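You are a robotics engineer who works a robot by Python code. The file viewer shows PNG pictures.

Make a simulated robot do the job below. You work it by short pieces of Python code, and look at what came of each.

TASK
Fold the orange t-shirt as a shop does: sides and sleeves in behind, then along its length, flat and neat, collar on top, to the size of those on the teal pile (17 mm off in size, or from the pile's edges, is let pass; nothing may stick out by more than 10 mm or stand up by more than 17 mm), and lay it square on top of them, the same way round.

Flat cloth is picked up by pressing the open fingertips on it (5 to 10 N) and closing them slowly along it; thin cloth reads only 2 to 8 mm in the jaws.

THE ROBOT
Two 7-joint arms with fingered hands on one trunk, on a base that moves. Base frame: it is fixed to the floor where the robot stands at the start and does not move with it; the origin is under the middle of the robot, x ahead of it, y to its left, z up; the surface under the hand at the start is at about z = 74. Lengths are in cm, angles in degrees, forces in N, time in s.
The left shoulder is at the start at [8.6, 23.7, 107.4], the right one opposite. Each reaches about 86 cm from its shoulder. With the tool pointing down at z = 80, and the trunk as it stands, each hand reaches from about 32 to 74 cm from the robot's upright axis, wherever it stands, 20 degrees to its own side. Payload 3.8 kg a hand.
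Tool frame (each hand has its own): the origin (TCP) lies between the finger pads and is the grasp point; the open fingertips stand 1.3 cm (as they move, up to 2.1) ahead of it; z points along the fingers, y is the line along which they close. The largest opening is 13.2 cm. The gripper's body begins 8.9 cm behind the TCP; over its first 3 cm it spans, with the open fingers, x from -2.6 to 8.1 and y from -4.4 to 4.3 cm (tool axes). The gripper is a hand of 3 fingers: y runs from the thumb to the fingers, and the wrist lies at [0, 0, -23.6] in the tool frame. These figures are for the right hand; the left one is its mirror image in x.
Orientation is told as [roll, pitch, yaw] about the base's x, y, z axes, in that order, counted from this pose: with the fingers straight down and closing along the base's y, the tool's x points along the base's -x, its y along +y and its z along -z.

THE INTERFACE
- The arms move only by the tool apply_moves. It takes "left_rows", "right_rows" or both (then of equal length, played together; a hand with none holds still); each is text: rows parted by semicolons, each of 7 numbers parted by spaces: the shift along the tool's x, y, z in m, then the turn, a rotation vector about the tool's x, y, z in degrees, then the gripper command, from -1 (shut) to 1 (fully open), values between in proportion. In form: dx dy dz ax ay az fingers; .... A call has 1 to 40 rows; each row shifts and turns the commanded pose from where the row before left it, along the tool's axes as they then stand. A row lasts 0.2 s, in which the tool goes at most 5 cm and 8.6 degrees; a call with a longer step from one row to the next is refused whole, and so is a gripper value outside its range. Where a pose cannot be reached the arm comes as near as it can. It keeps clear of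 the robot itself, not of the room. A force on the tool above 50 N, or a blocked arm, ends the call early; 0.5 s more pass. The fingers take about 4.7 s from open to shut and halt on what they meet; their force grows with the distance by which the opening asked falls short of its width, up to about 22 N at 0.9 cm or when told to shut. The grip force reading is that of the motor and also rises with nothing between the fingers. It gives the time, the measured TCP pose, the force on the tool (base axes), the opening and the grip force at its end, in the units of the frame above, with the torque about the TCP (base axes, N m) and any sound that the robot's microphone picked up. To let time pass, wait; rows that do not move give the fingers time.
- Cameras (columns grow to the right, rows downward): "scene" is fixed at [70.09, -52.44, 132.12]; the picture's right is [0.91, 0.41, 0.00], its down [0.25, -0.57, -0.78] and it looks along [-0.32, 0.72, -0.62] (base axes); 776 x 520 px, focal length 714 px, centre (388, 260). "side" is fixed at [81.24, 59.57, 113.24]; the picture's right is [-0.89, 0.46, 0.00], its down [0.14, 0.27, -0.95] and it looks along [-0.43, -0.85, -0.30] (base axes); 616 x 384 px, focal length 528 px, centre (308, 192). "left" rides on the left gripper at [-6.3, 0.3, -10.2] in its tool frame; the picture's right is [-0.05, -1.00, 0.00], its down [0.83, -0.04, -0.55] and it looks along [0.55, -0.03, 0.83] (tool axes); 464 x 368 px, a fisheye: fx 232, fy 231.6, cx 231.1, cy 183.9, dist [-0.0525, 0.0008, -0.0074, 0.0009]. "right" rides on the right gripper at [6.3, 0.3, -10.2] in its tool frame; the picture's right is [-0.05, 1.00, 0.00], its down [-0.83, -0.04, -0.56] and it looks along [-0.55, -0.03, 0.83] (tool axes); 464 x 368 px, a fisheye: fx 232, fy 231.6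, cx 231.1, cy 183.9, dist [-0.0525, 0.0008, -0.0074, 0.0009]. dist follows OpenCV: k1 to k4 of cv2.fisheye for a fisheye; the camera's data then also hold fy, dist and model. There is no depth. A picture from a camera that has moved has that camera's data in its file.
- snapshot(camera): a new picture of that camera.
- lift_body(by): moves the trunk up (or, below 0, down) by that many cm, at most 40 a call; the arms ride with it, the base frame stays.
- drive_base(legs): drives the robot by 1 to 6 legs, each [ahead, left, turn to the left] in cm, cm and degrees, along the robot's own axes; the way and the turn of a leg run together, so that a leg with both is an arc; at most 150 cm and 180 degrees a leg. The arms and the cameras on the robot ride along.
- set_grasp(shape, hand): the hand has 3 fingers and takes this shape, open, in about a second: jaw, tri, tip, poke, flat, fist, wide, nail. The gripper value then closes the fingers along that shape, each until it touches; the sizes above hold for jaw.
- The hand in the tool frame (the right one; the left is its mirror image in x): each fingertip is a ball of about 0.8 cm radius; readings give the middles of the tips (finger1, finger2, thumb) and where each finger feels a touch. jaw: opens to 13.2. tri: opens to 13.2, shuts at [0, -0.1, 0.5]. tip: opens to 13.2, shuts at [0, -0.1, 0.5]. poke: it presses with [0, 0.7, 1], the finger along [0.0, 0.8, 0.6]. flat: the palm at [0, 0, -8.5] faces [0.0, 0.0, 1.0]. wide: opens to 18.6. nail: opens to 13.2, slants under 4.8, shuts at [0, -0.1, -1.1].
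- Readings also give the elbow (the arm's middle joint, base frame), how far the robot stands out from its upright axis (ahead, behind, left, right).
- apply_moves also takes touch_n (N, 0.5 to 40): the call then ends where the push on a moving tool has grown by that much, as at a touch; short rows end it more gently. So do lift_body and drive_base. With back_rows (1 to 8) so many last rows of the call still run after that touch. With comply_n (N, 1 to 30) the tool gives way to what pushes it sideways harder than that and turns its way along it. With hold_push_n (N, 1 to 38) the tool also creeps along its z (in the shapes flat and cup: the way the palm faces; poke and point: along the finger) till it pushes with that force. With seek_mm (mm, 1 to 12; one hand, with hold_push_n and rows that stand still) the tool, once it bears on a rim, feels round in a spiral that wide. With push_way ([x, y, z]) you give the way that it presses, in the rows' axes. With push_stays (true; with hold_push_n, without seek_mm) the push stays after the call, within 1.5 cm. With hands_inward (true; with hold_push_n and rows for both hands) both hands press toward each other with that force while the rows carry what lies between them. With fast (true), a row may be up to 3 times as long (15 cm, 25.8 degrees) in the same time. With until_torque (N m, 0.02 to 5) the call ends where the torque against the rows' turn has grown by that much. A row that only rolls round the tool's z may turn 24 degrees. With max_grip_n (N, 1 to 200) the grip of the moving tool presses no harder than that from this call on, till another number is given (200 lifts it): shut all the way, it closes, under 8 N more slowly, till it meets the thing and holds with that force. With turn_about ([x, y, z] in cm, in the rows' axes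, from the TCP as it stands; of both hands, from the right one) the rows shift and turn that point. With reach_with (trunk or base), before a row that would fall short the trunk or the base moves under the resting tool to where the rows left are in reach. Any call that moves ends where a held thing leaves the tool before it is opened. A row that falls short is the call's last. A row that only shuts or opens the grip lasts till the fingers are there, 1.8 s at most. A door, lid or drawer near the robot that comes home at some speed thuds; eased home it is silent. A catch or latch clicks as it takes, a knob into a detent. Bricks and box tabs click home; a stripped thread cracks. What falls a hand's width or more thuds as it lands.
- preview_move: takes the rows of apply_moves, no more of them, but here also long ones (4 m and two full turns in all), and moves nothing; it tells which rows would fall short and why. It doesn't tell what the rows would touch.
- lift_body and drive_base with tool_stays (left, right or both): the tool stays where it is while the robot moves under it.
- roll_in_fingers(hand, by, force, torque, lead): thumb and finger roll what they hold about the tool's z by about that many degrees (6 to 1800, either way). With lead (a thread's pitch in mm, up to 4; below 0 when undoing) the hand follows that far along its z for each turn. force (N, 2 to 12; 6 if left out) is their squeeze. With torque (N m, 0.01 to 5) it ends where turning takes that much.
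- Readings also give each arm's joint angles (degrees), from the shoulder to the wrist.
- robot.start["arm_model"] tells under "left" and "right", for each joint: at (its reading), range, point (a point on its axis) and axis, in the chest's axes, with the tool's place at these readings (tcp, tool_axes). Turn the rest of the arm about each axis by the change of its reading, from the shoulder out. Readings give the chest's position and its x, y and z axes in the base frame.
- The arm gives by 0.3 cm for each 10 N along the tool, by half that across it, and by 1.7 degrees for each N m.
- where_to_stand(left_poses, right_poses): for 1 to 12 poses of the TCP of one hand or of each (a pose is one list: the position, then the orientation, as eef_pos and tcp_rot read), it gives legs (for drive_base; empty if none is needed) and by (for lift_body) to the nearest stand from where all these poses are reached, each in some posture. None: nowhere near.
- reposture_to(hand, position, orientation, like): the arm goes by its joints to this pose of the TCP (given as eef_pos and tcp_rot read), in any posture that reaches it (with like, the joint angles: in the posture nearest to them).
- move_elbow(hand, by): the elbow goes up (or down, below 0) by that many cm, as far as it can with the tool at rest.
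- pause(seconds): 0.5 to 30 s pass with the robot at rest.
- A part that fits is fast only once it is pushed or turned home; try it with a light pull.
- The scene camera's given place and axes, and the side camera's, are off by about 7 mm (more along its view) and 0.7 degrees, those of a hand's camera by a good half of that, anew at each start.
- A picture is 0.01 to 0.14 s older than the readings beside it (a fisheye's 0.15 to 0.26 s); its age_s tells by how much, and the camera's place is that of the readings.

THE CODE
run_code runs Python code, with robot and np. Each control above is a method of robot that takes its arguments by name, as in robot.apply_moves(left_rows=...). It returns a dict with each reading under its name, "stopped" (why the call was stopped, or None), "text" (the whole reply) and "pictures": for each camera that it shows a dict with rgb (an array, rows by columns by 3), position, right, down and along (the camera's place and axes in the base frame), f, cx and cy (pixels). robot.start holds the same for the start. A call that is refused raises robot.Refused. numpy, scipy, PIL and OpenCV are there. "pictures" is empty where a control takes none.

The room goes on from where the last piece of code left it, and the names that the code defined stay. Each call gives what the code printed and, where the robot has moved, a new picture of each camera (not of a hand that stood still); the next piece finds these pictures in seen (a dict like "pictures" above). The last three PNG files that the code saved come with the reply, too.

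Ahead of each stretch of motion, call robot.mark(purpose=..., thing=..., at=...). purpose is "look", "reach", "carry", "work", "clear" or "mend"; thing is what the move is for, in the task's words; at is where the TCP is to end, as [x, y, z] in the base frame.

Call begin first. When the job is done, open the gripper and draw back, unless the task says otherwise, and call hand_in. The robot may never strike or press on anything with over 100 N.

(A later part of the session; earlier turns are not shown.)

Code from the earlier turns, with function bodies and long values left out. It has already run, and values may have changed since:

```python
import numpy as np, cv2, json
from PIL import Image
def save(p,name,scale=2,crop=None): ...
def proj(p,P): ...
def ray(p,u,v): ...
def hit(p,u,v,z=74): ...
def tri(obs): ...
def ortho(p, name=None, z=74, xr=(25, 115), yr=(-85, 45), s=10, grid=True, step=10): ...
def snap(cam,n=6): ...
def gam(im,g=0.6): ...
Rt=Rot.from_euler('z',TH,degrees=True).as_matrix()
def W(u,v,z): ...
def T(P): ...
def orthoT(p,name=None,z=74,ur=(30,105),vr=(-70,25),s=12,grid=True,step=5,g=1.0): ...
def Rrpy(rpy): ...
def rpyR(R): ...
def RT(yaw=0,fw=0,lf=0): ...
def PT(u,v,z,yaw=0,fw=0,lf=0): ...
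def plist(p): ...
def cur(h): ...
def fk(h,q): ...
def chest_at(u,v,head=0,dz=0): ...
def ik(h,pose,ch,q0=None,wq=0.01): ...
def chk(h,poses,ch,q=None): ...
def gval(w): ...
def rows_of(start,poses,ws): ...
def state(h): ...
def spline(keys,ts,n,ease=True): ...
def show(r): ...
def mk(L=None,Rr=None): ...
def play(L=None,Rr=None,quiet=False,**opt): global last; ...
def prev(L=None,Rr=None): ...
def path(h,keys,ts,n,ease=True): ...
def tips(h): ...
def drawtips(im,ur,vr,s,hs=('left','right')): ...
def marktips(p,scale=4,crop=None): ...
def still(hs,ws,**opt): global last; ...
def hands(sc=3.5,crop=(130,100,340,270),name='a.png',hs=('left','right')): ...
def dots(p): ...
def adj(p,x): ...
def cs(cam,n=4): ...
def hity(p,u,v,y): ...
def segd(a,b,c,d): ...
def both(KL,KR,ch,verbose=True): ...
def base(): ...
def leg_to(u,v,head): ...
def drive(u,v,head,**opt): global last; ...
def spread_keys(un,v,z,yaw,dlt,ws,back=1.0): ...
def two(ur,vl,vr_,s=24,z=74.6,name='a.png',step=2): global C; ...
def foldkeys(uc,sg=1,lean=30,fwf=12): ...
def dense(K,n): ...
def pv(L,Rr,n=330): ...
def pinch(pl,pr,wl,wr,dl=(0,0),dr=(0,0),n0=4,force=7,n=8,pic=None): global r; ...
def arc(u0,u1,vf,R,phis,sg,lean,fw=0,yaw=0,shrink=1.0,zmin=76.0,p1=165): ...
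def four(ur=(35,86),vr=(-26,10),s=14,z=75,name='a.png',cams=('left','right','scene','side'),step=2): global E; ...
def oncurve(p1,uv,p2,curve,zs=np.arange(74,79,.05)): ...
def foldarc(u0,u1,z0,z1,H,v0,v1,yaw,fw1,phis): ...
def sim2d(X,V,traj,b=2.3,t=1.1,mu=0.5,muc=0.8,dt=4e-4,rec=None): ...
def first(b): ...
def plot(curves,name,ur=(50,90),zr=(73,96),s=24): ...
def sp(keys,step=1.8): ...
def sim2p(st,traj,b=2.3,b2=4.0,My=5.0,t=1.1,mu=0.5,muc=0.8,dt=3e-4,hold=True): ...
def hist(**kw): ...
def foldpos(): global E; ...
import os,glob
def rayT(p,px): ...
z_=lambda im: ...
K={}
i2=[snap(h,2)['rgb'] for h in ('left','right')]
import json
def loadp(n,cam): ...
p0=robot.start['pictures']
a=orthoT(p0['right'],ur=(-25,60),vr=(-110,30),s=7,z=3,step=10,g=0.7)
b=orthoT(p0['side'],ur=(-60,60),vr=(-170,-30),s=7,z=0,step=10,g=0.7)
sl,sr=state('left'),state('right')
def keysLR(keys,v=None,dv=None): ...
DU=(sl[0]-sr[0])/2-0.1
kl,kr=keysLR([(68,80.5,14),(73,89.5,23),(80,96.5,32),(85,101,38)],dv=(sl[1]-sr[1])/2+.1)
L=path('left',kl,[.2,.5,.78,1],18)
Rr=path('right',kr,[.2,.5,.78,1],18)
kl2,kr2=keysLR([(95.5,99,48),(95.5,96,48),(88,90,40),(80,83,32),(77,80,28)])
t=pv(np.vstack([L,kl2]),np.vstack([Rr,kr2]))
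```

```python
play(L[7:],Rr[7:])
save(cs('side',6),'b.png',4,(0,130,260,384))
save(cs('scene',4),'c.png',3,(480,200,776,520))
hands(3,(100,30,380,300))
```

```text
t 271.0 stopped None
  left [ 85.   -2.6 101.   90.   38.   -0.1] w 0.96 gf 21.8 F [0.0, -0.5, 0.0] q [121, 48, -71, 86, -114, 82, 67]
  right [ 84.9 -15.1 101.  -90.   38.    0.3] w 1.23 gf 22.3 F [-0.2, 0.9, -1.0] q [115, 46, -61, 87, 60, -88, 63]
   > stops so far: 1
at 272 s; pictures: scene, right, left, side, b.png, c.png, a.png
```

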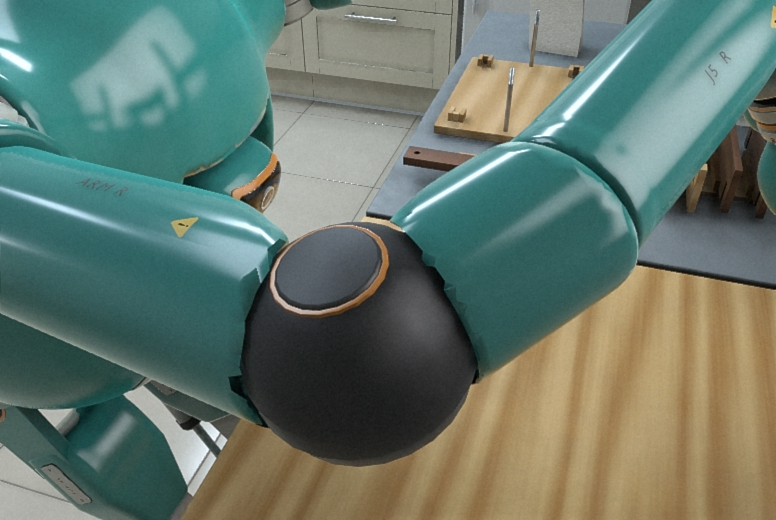

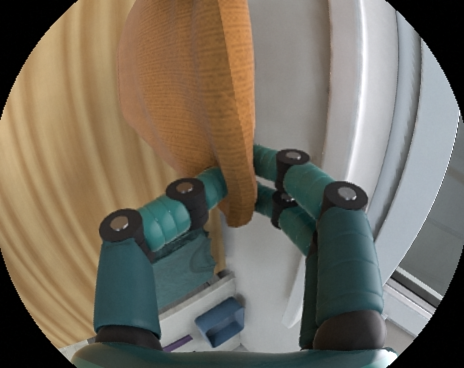

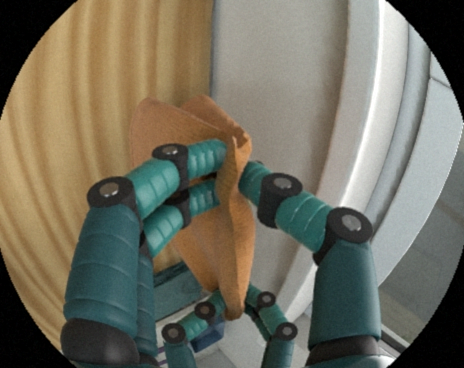

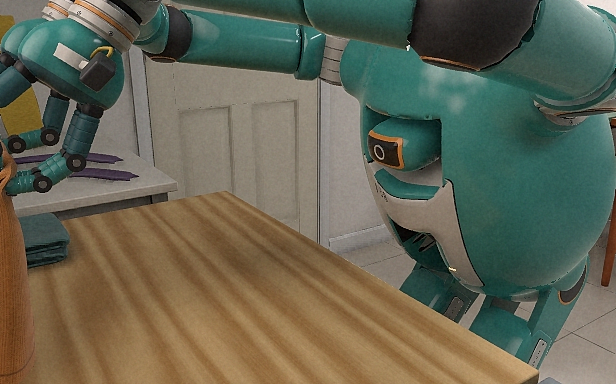

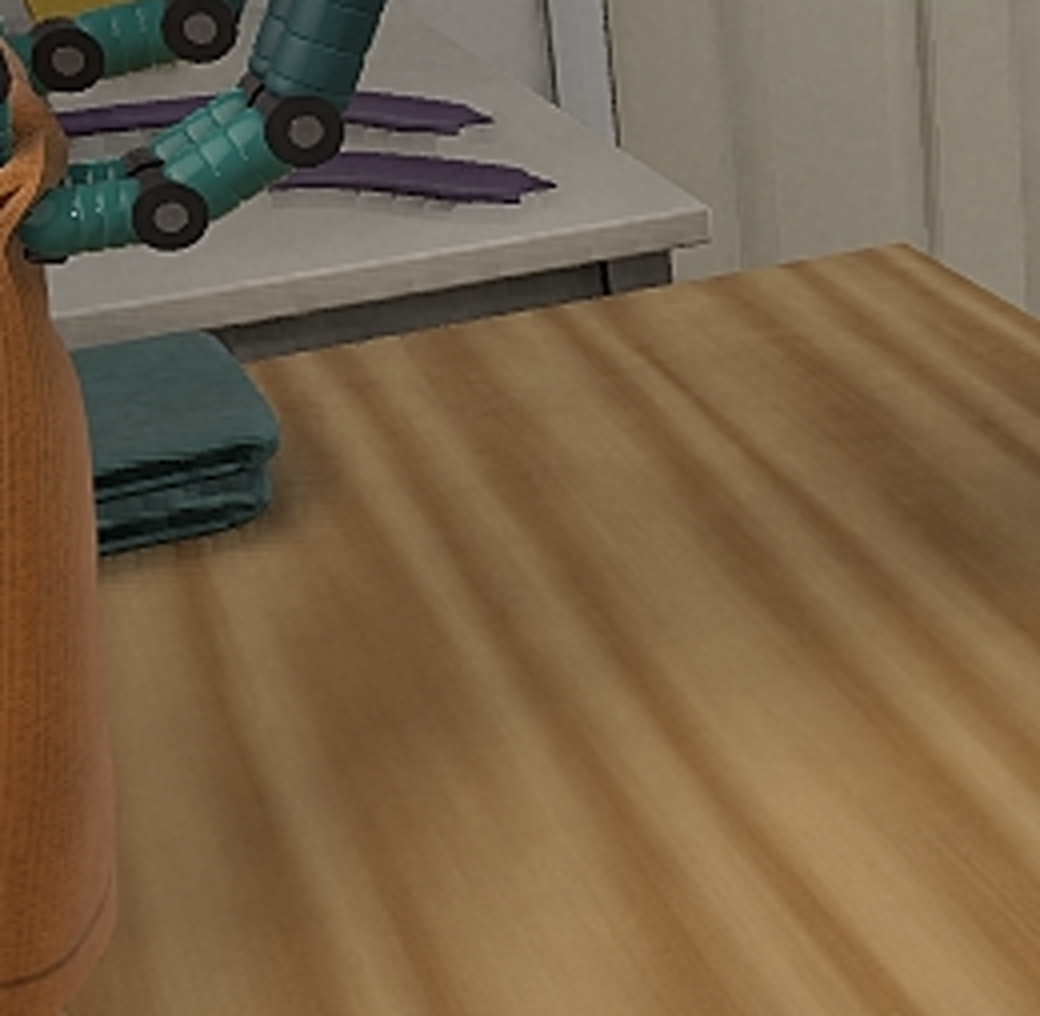

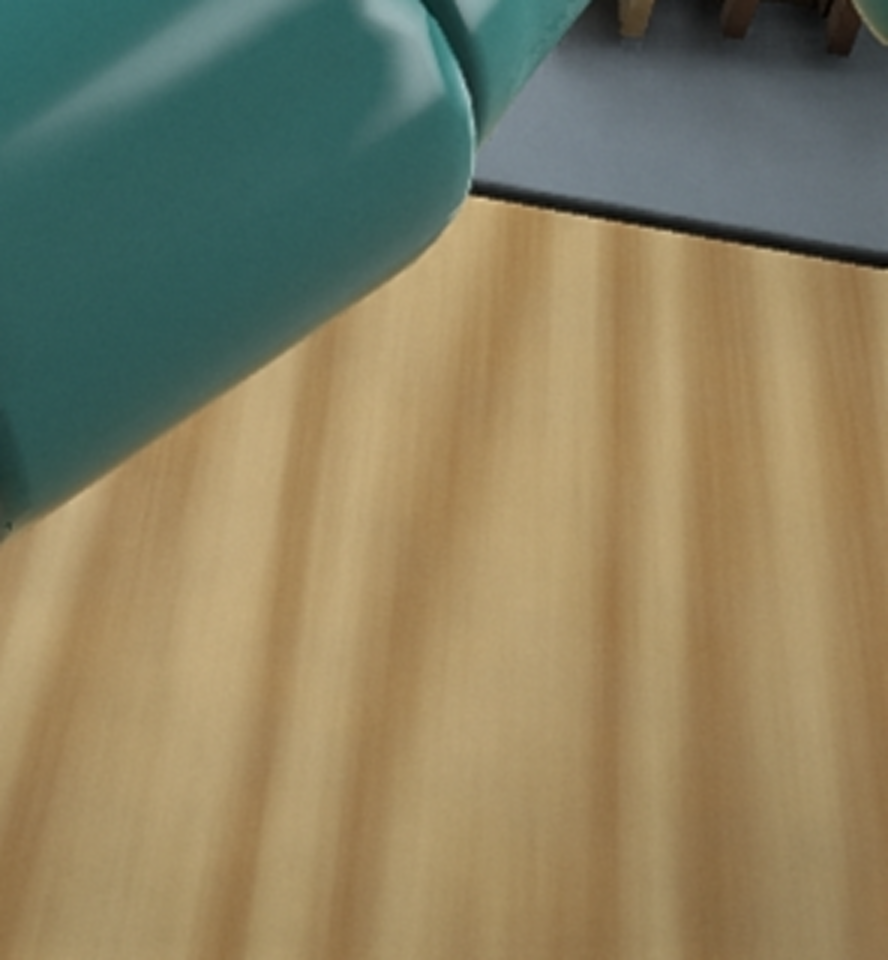

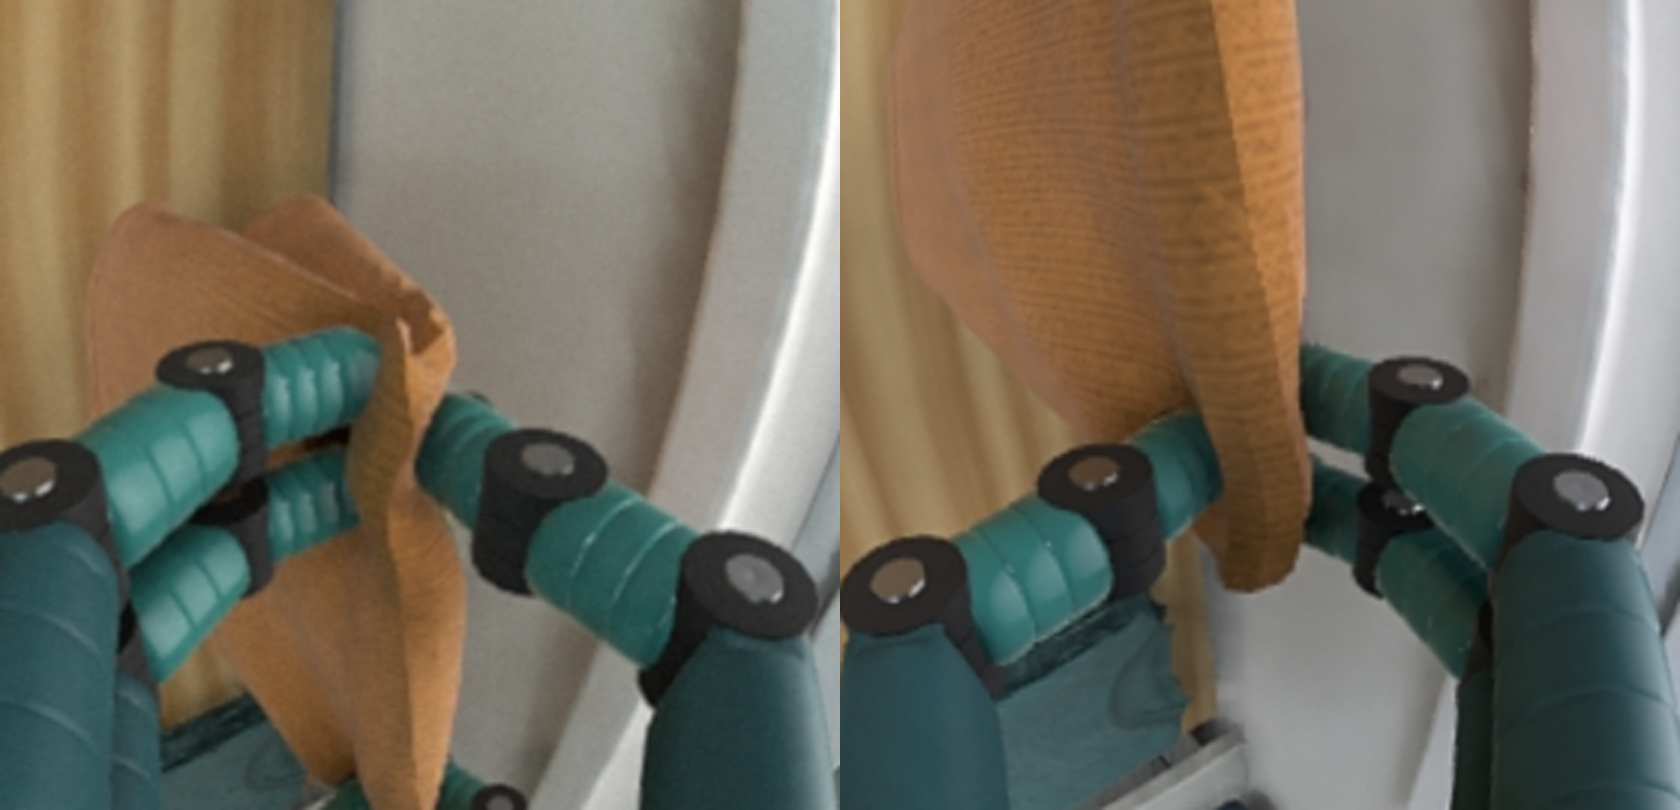

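```python
Q={c:cs(c,8) for c in ('left','right','side')}
ims=[orthoT(Q[c],ur=(68,104),vr=(-68,-38),s=20,z=77.4,step=2,g=0.7) for c in ('right','side')]
Image.fromarray(np.hstack(ims)).save('a.png')
# lines parallel to v (wall foot, sill): rays in the u-z plane from two pictures
def ray2(p,px):
    o=np.array(T(p['position'])); 
    from scipy.optimize import least_squares
    f=lambda x: proj(p,W(*(o+np.array([np.sin(x[0]),x[1],-np.cos(x[0])])*30))[None])[0]-px
    s=least_squares(f,[1.0,0.]); return o,np.degrees(s.x[0])
for c,pts in (('left',[(212,60),(336,100),(378,100),(408,100)]),('right',[(331,100),(366,100),(400,100)])):
    for px in pts: o,a=ray2(Q[c],np.array(px,float)); print(c,px,np.round(o,1),round(a,1))
js=sorted(glob.glob('pics/*_right.json'))[-40:]
for j in js[::3]:
    d=json.load(open(j)); print(j,np.round(T(d['position']),1))
```

```text
left (212, 60) [ 78.5   3.7 108.9] 33.5
left (336, 100) [ 78.5   3.7 108.9] 64.5
left (378, 100) [ 78.5   3.7 108.9] 74.9
left (408, 100) [ 78.5   3.7 108.9] 82.5
right (331, 100) [ 78.8  -8.8 109.3] 62.3
right (366, 100) [ 78.8  -8.8 109.3] 71.2
right (400, 100) [ 78.8  -8.8 109.3] 80.0
pics/800_right.json [67.7 -7.9 97. ]
pics/823_right.json [77.7 -7.9 89. ]
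pics/826_right.json [77.7 -7.9 89. ]
pics/837_right.json [77.7 -7.9 89. ]
pics/840_right.json [77.7 -7.9 89. ]
pics/876_right.json [73.1 -7.9 91. ]
pics/879_right.json [73.1 -7.9 91. ]
pics/901_right.json [76.1 -7.8 88.8]
pics/912_right.json [76.1 -7.8 88.8]
pics/939_right.json [77.3 -7.8 89.2]
pics/967_right.json [78.  -7.9 89. ]
pics/970_right.json [78.  -7.9 89. ]
pics/985_right.json [64.6 -8.7 91.2]
pics/996_right.json [64.6 -8.7 91.2]
at 272 s; pictures: a.png
```

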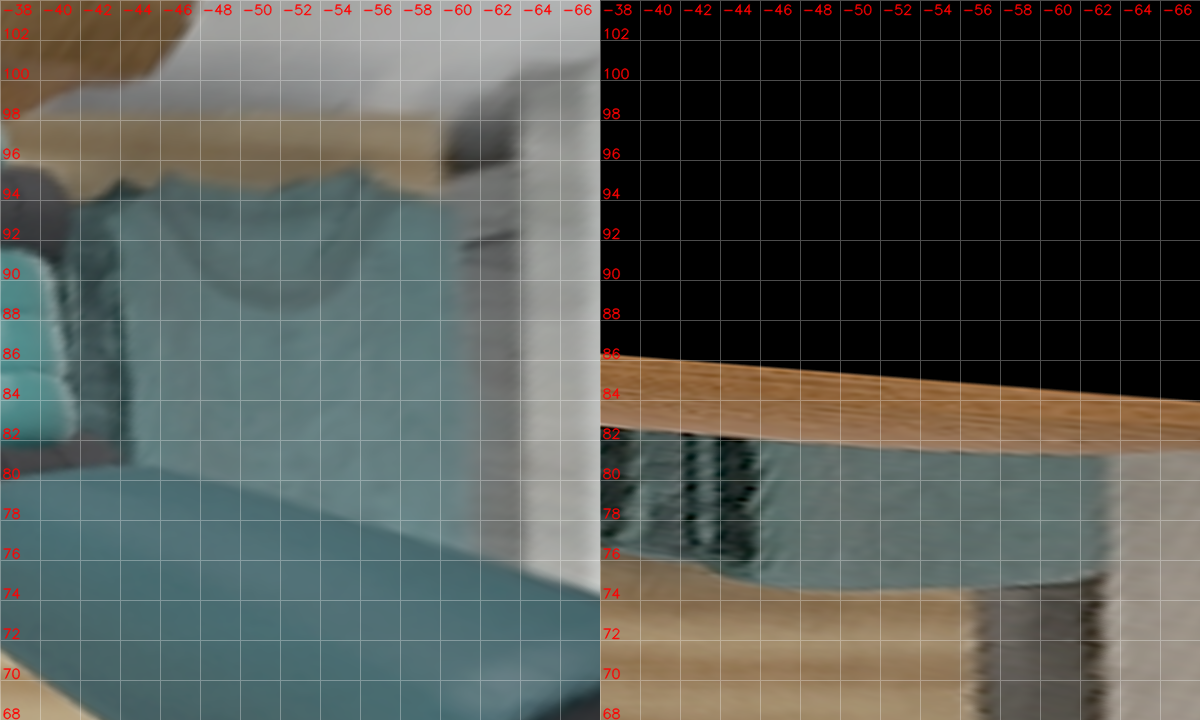

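```python
def polar(p,v_off=0,angs=np.arange(10,100,.1),lat=np.linspace(-.35,.35,120)):
    o=np.array(T(p['position'])); A,B_=np.meshgrid(np.radians(angs),lat+v_off)
    P=o+np.stack([np.sin(A),B_,-np.cos(A)],-1)*30
    uv=proj(p,P@Rt.T).astype(np.float32); im=cv2.remap(gam(p['rgb'],1.5),uv[...,0],uv[...,1],cv2.INTER_CUBIC)
    for a in range(10,100,5): cv2.putText(im,str(a),(int((a-10)*10),10),0,.35,(255,0,0),1); cv2.line(im,(int((a-10)*10),0),(int((a-10)*10),20),(255,0,0),1)
    cv2.putText(im,str(np.round(o,1)),(5,110),0,.5,(255,255,0),1); return im
rows=[polar(Q['right']),polar(Q['left'],.1)]
for n_ in (800,823,876,939):
    d=loadp(n_,'right'); 
    for k_ in ('position','right','down','along'): d[k_]=np.array(d[k_])
    rows.append(polar(d,-.2))
Image.fromarray(cv2.resize(np.vstack(rows),None,fx=1.5,fy=1.3)).save('a.png')
```

```text
at 272 s; pictures: a.png
```

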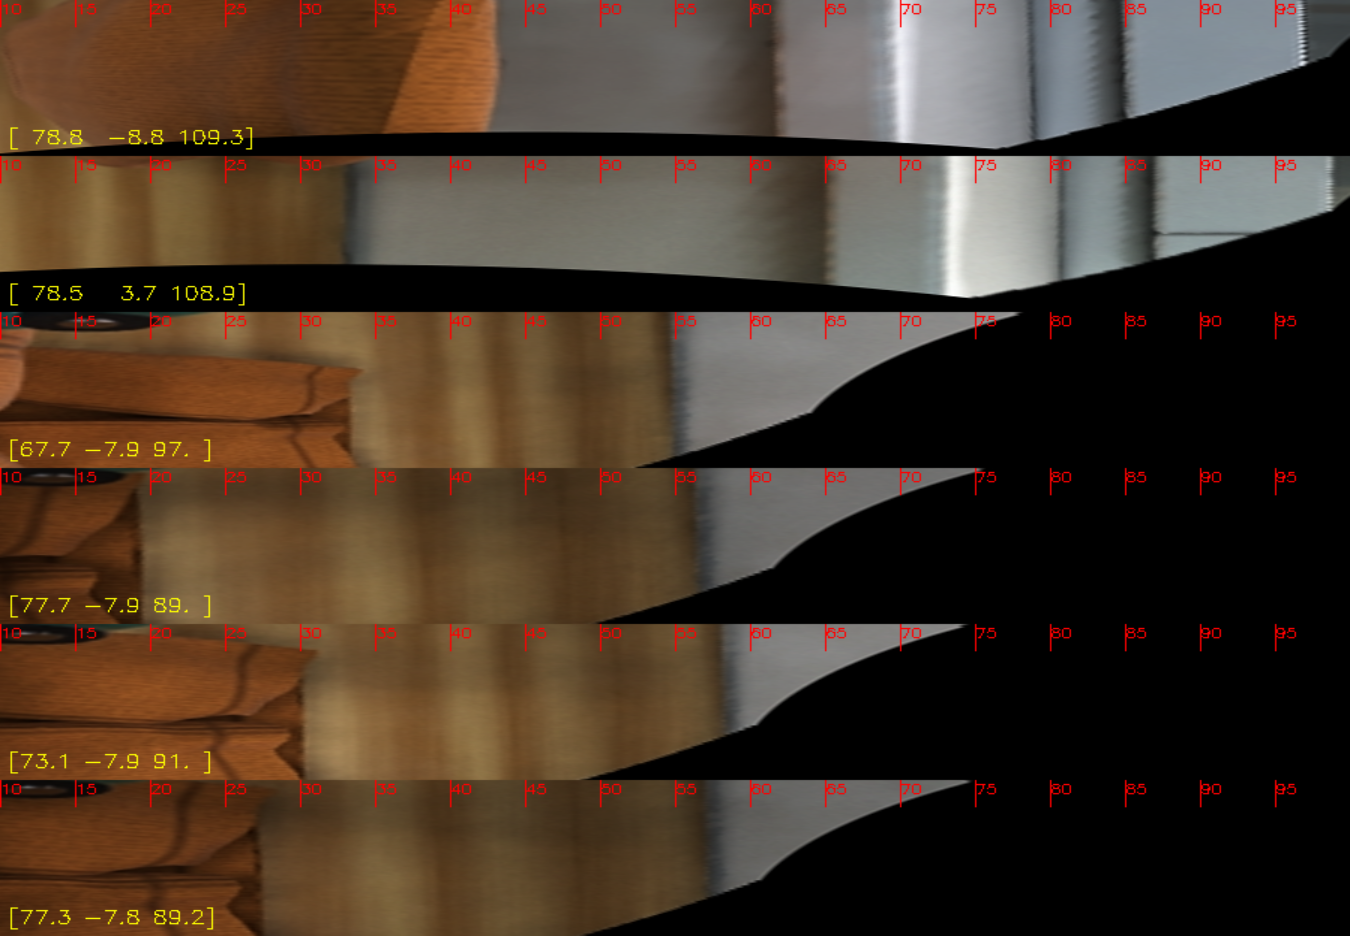

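```python
cand=[]; seenpos=set()
for cam in ('left','right'):
    for j in sorted(glob.glob('pics/*_%s.json'%cam)):
        d=json.load(open(j))
        for k_ in ('position','right','down','along'): d[k_]=np.array(d[k_])
        o=np.array(T(d['position'])); key=(cam,)+tuple(np.round(o/2))
        if key in seenpos: continue
        seenpos.add(key)
        best=None
        for dv in (-40,-20,0,20):
            P=W(101,o[1]+dv,100); x=P-d['position']; c_=x@d['along']/np.linalg.norm(x)
            if c_<0.5: continue
            uv=proj(d,P[None])[0]
            if 0<uv[0]<464 and 0<uv[1]<368 and np.hypot(uv[0]-231,uv[1]-184)<225: best=dv
        if best is not None: cand.append((j,np.round(o,1),best))
for c in cand: print(c)
```

```text
('pics/052_left.json', array([ 35.4,  11.9, 114.2]), 0)
('pics/054_left.json', array([ 30.6,  12.4, 124.6]), 20)
('pics/065_left.json', array([ 40.4,  13.2, 118.6]), 0)
('pics/083_left.json', array([ 53.8,  13.1, 113. ]), 0)
('pics/1034_left.json', array([67.1,  3.7, 95.1]), -40)
('pics/1052_left.json', array([ 78.5,   3.7, 108.9]), 0)
('pics/108_left.json', array([ 62.2,  13.1, 111.1]), -20)
('pics/052_right.json', array([ 35.6, -16.9, 114.4]), 0)
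('pics/054_right.json', array([ 31. , -16.2, 125.2]), 0)
('pics/065_right.json', array([ 40.7, -15.5, 118.8]), 0)
('pics/083_right.json', array([ 54.3, -15.4, 113.1]), -20)
('pics/1055_right.json', array([ 78.8,  -8.8, 109.3]), 0)
('pics/108_right.json', array([ 62.5, -15.5, 111.3]), -20)
at 272 s; pictures: none, as the robot has not moved
```

```python
def loadq(n,cam):
    d=loadp(n,cam)
    for k_ in ('position','right','down','along'): d[k_]=np.array(d[k_])
    return d
rows=[polar(Q['left'],0.1,np.arange(10,100,.1))]
for n_ in (52,54,65,83,108): rows.append(polar(loadq(n_,'left'),-.2))
for n_ in (52,54): rows.append(polar(loadq(n_,'right'),-.2))
Image.fromarray(cv2.resize(np.vstack(rows)[:,400:],None,fx=2.6,fy=1.0)).save('a.png')
```

```text
at 272 s; pictures: a.png
```

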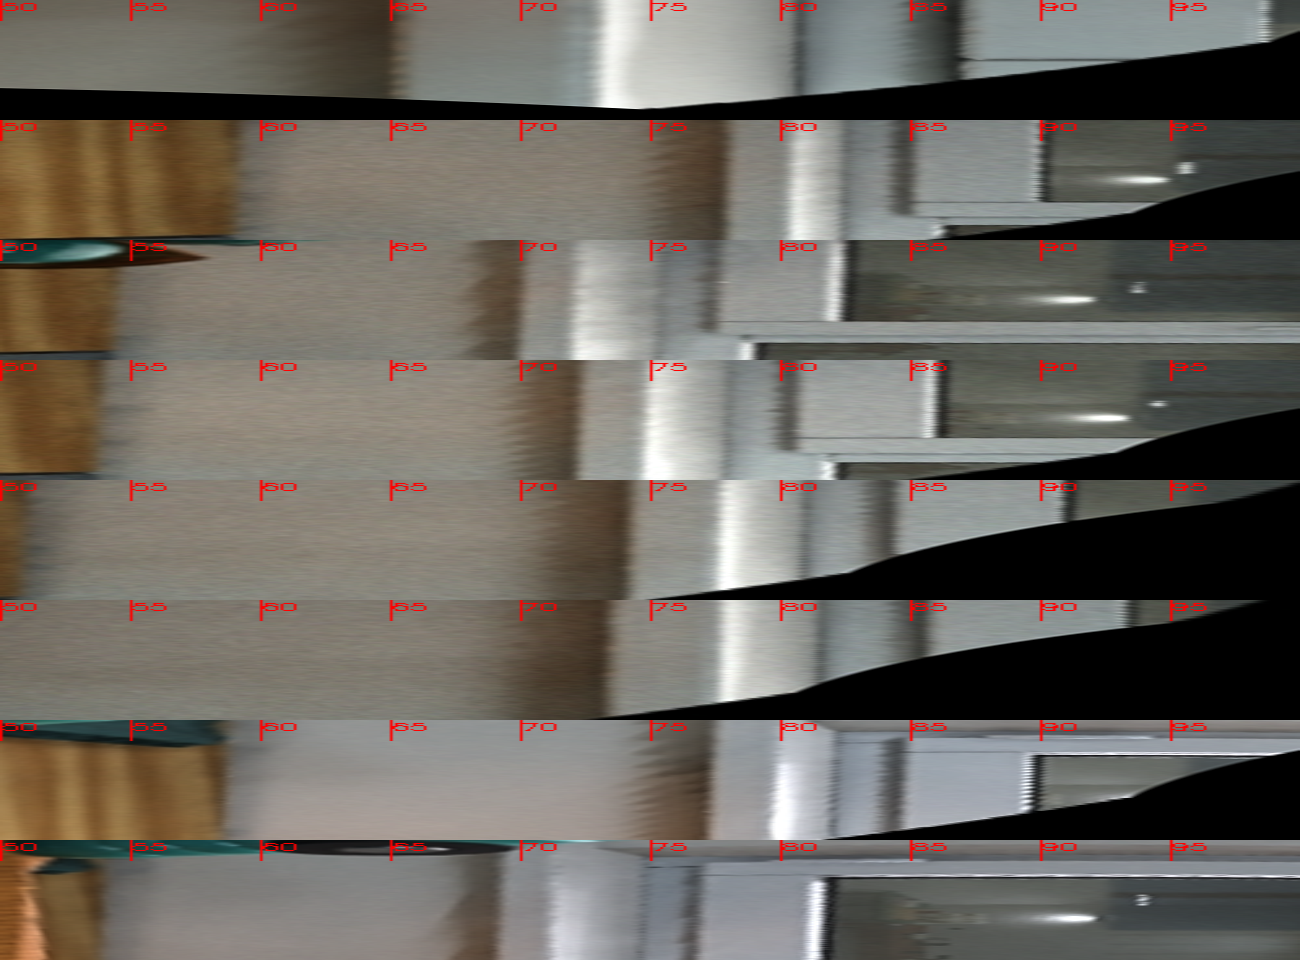

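```python
save(Q['left'],'a.png',5,(110,70,290,330))
save(Q['right'],'b.png',4,(100,0,400,368))
def rayT2(p,px):
    o=np.array(T(p['position'])); from scipy.optimize import least_squares
    def d(x): return np.array([np.sin(x[0])*np.cos(x[1]),np.sin(x[1]),-np.cos(x[0])*np.cos(x[1])])
    s=least_squares(lambda x: proj(p,W(*(o+d(x)*30))[None])[0]-np.array(px,float),[.6,-.3]); return o,d(s.x)
for px in [(285,324),(294,326),(300,320)]:
    o,d=rayT2(Q['right'],px); print(px,[np.round(o+d*(u-o[0])/d[0],1) for u in (94,96)])
for px in [(140,101),(148,97),(130,125),(131,170),(205,96),(183,104)]:
    o,d=rayT2(Q['left'],px); print(px,[np.round(o+d*(z-o[2])/d[2],1) for z in (82,90)])
```

```text
(285, 324) [array([ 94. , -49.6, 102.1]), array([ 96. , -55. , 101.1])]
(294, 326) [array([ 94. , -47.5, 103.9]), array([ 96. , -52.6, 103.2])]
(300, 320) [array([ 94. , -43.8, 104.4]), array([ 96. , -48.4, 103.7])]
(140, 101) [array([86.1, -2.3, 82. ]), array([83.8, -0.5, 90. ])]
(148, 97) [array([87.2, -2. , 82. ]), array([84.6, -0.3, 90. ])]
(130, 125) [array([84.5, -5.1, 82. ]), array([82.8, -2.4, 90. ])]
(131, 170) [array([ 83.8, -11.2,  82. ]), array([82.2, -6.7, 90. ])]
(205, 96) [array([95.4, -3.1, 82. ]), array([90.4, -1.1, 90. ])]
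(183, 104) [array([92. , -3.8, 82. ]), array([88. , -1.5, 90. ])]
at 272 s; pictures: a.png, b.png
```

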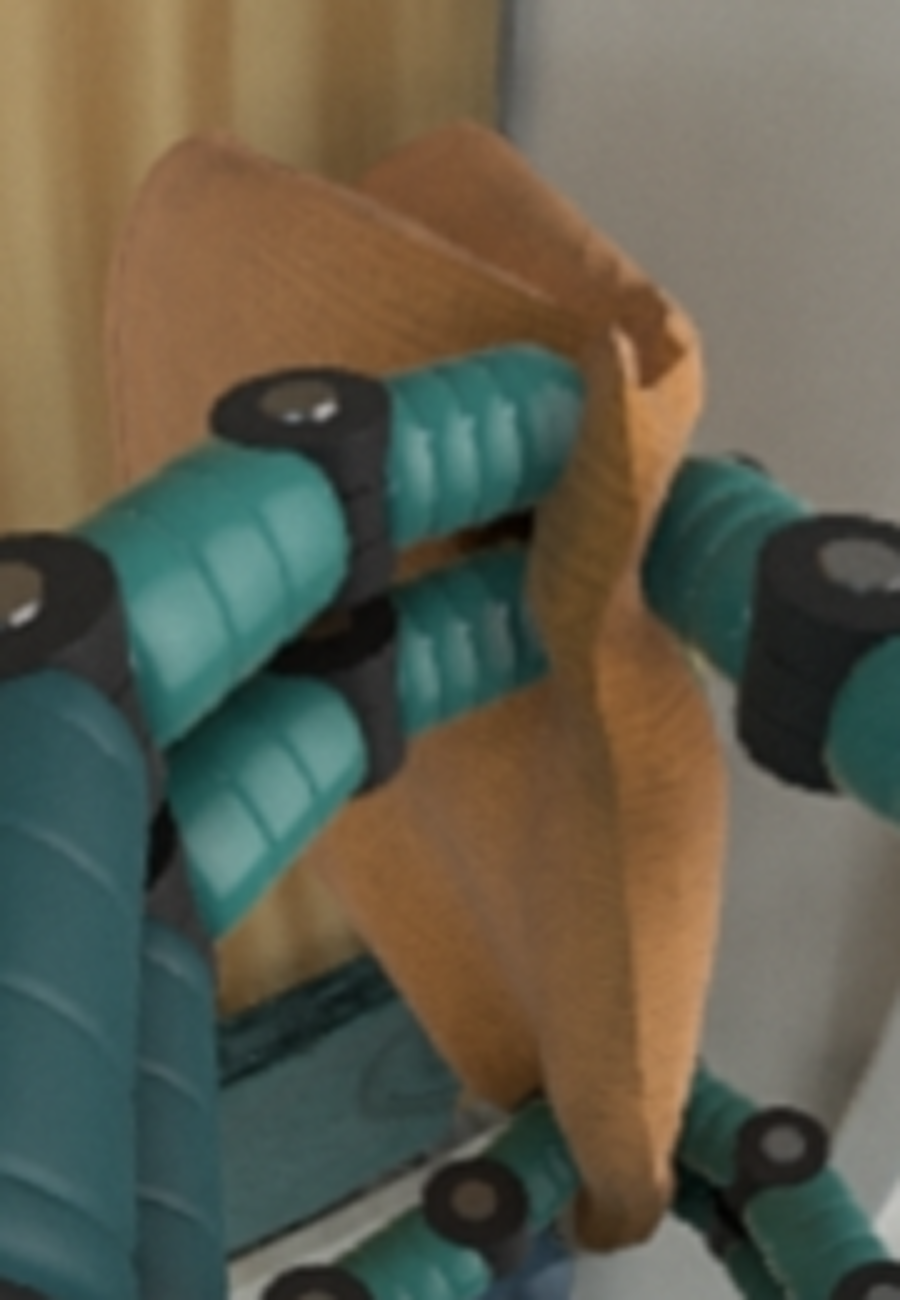

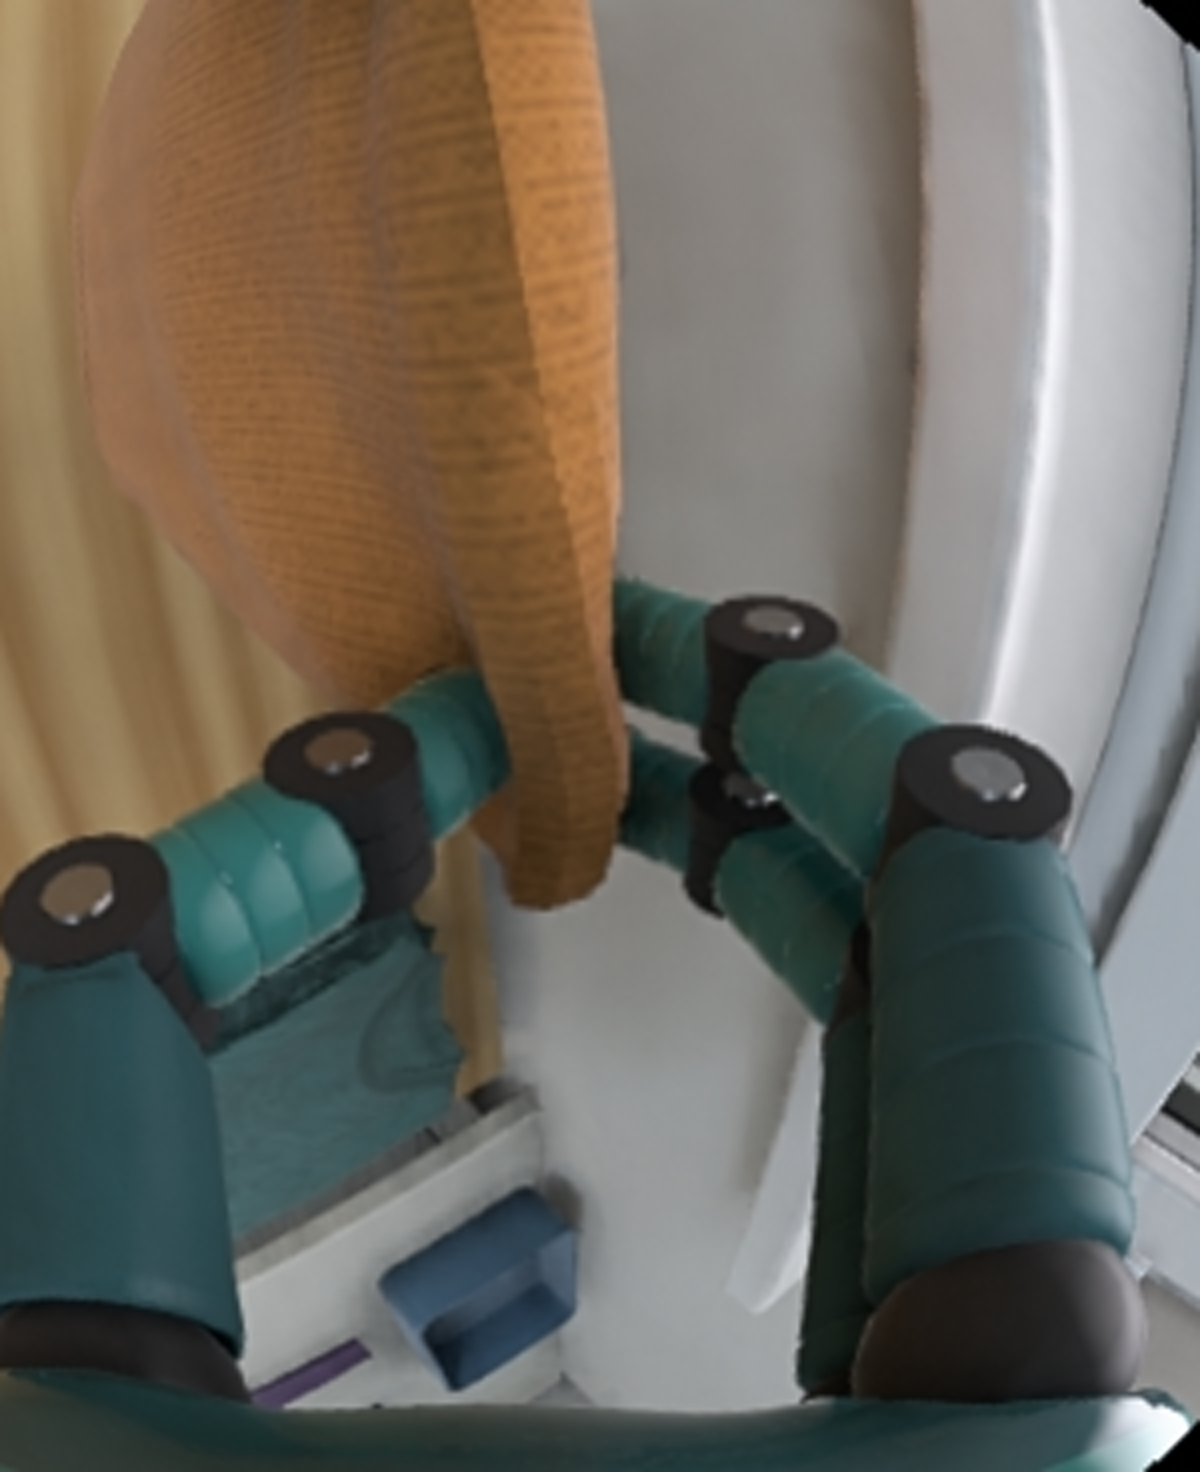

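```python
robot.mark(purpose='carry',thing='orange t-shirt onto the teal pile',at=[float(x) for x in W(77,-58.9,80)])
drive(16.3,-52.3,-0.3)
Q2={c:cs(c,8) for c in ('left','right','side')}
ims=[orthoT(Q2[c],ur=(68,104),vr=(-68,-38),s=18,z=77.4,step=2,g=0.7) for c in ('left','right','side')]
Image.fromarray(np.hstack(ims)).save('a.png')
Image.fromarray(np.hstack([cv2.resize(gam(Q2[c]['rgb'],.8),None,fx=2,fy=2,interpolation=cv2.INTER_CUBIC) for c in ('left','right')])).save('b.png')
```

```text
leg [ -0.2 -43.8   0. ]
t 279.9 stopped stopped in leg 1: the robot was blocked (the scanner: something stands in the base's way); the commanded pose is now the measured one
  left [ 84.7 -35.3 101.   90.2  38.    0. ] w 0.96 gf 21.6 F [-0.2, -0.9, 0.0] q [121, 48, -71, 86, -114, 82, 67]
  right [ 84.5 -47.8 101.  -89.8  38.    0.5] w 1.23 gf 22.4 F [0.0, 0.8, -0.9] q [115, 46, -61, 87, 60, -88, 64]
   > stops so far: 2
   > stopped in leg 1: the robot was blocked (the scanner: something stands in the base's way); the commanded pose is now the measured one
  base [ 16.75 -41.54  -0.2 ] chest [ 20.64 -41.05 107.68]
at 280 s; pictures: scene, right, left, side, a.png, b.png
```

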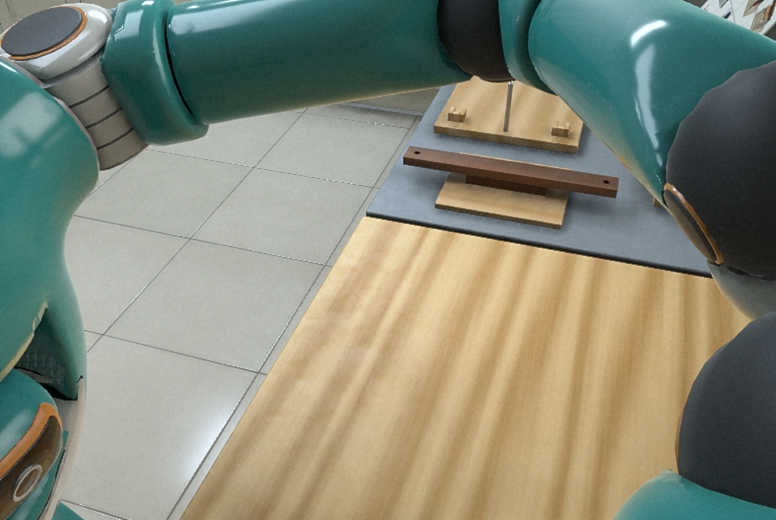

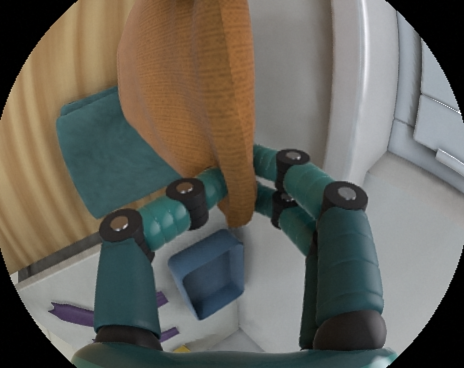

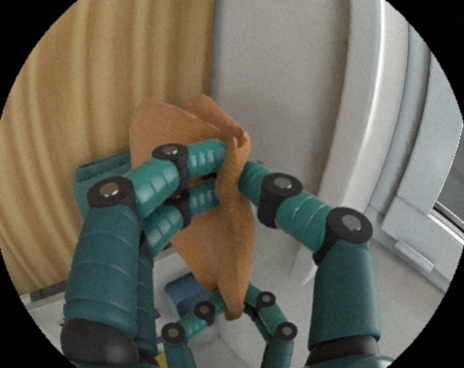

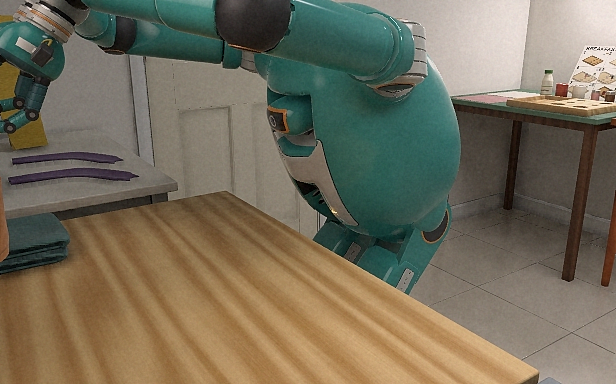

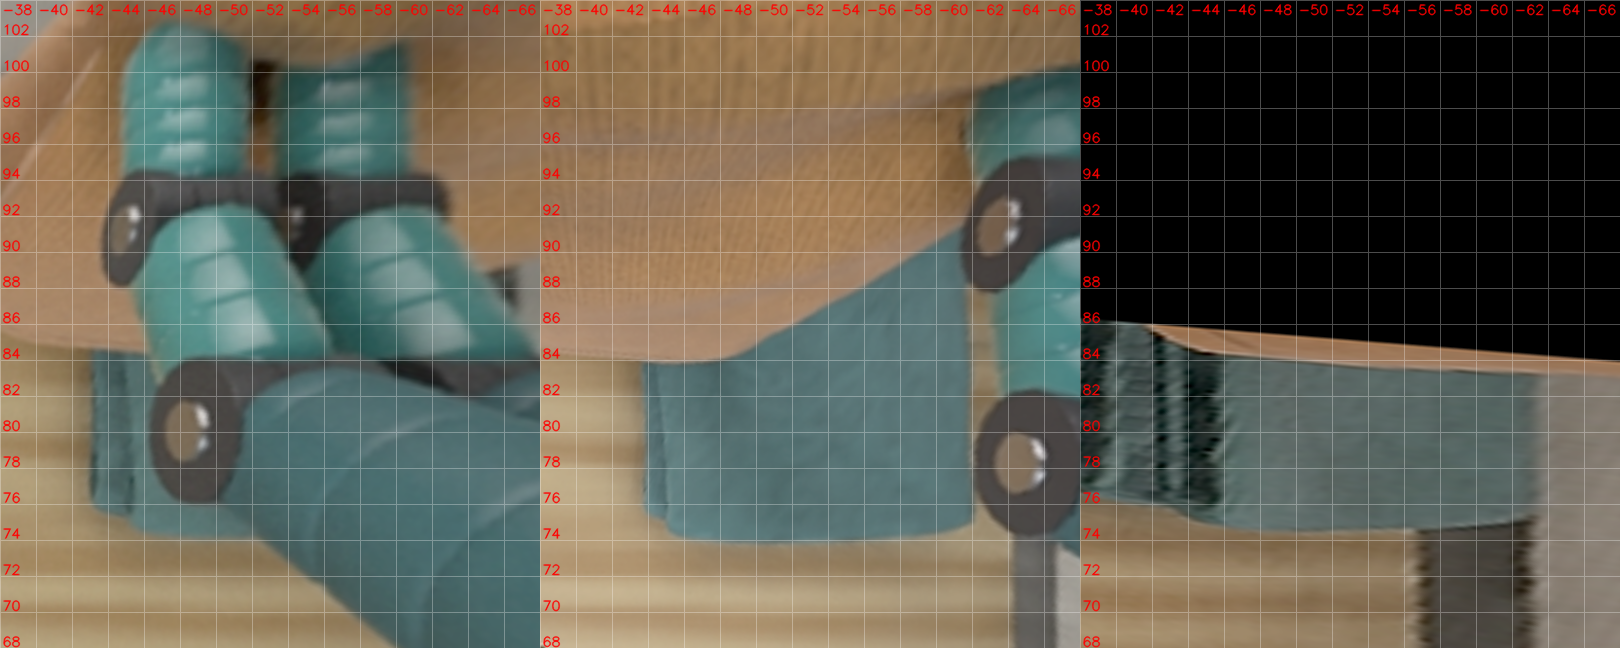

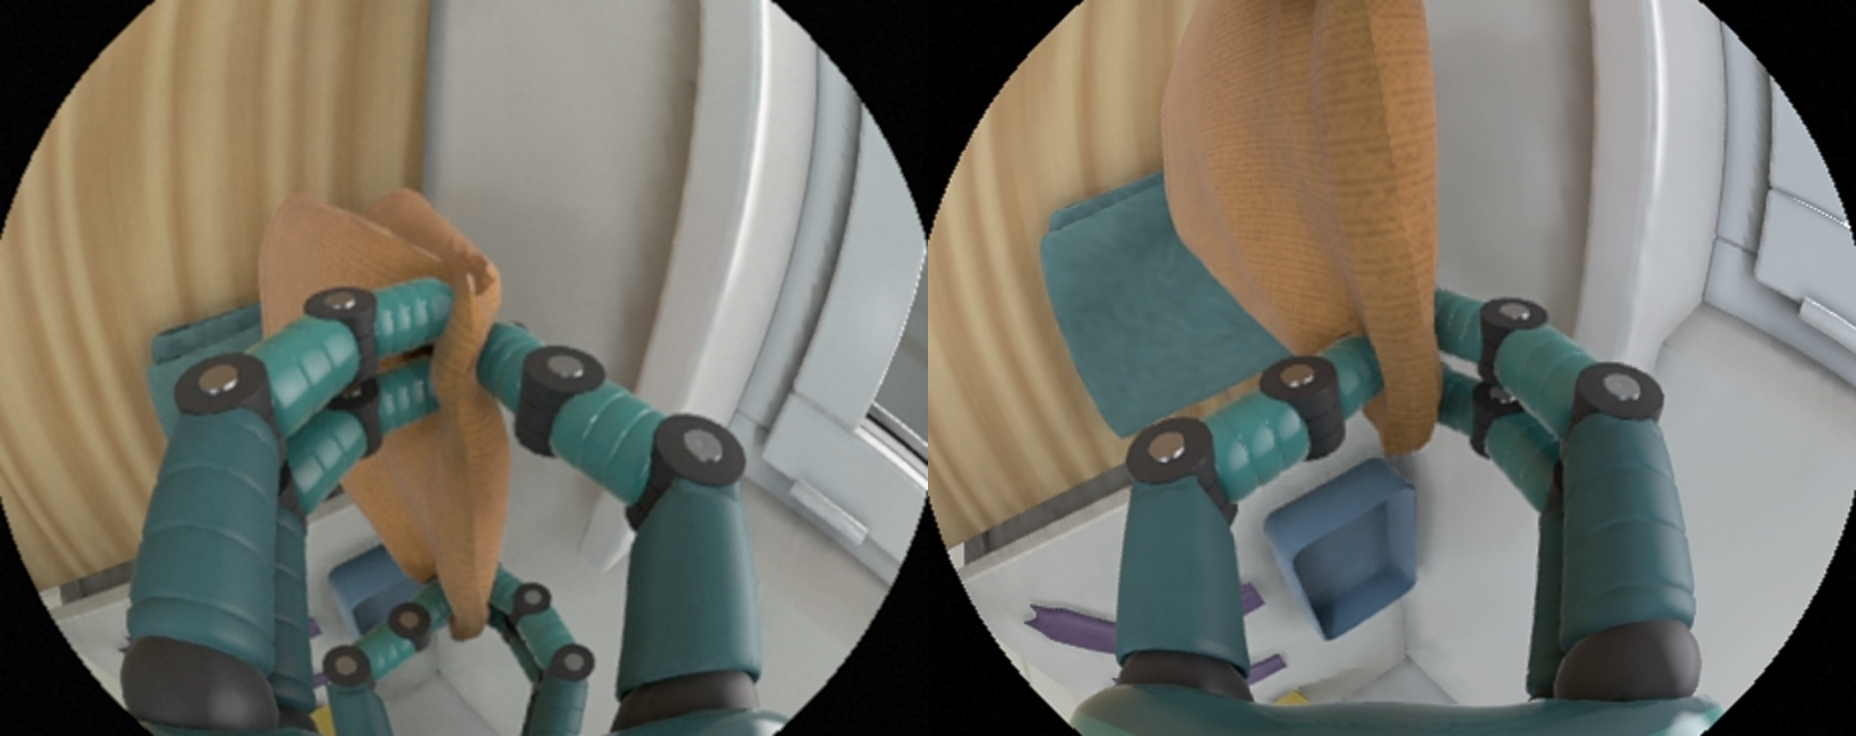

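```python
def tri2(obs):
    A=np.zeros((3,3)); b=np.zeros(3); R_=[]
    for p,px in obs:
        o,d=rayT2(p,px); M=np.eye(3)-np.outer(d,d); A+=M; b+=M@o; R_.append((o,M))
    x=np.linalg.solve(A,b); return np.round(x,1),[round(float(np.linalg.norm(M@(x-o))),2) for o,M in R_]
print('sill low',tri2([(Q['right'],(282,323)),(Q2['left'],(290,274))]))
print('sill top',tri2([(Q['right'],(288.7,328)),(Q2['left'],(303,285.5))]))
# window corner, seen by both hands now
print('window',tri2([(Q2['left'],(383,228.5)),(Q2['right'],(414,139))]))
save(Q2['right'],'a.png',7,(40,70,190,230))
save(Q2['left'],'b.png',7,(50,120,200,260))
save(Q2['side'],'c.png',10,(0,195,100,290))
```

```text
sill low (array([ 95.4, -53.8, 101.1]), [0.36, 0.36])
sill top (array([ 95.6, -54.1, 103.2]), [0.65, 0.65])
window (array([110.1, -49.6, 107.4]), [0.63, 0.63])
at 280 s; pictures: a.png, b.png, c.png
```

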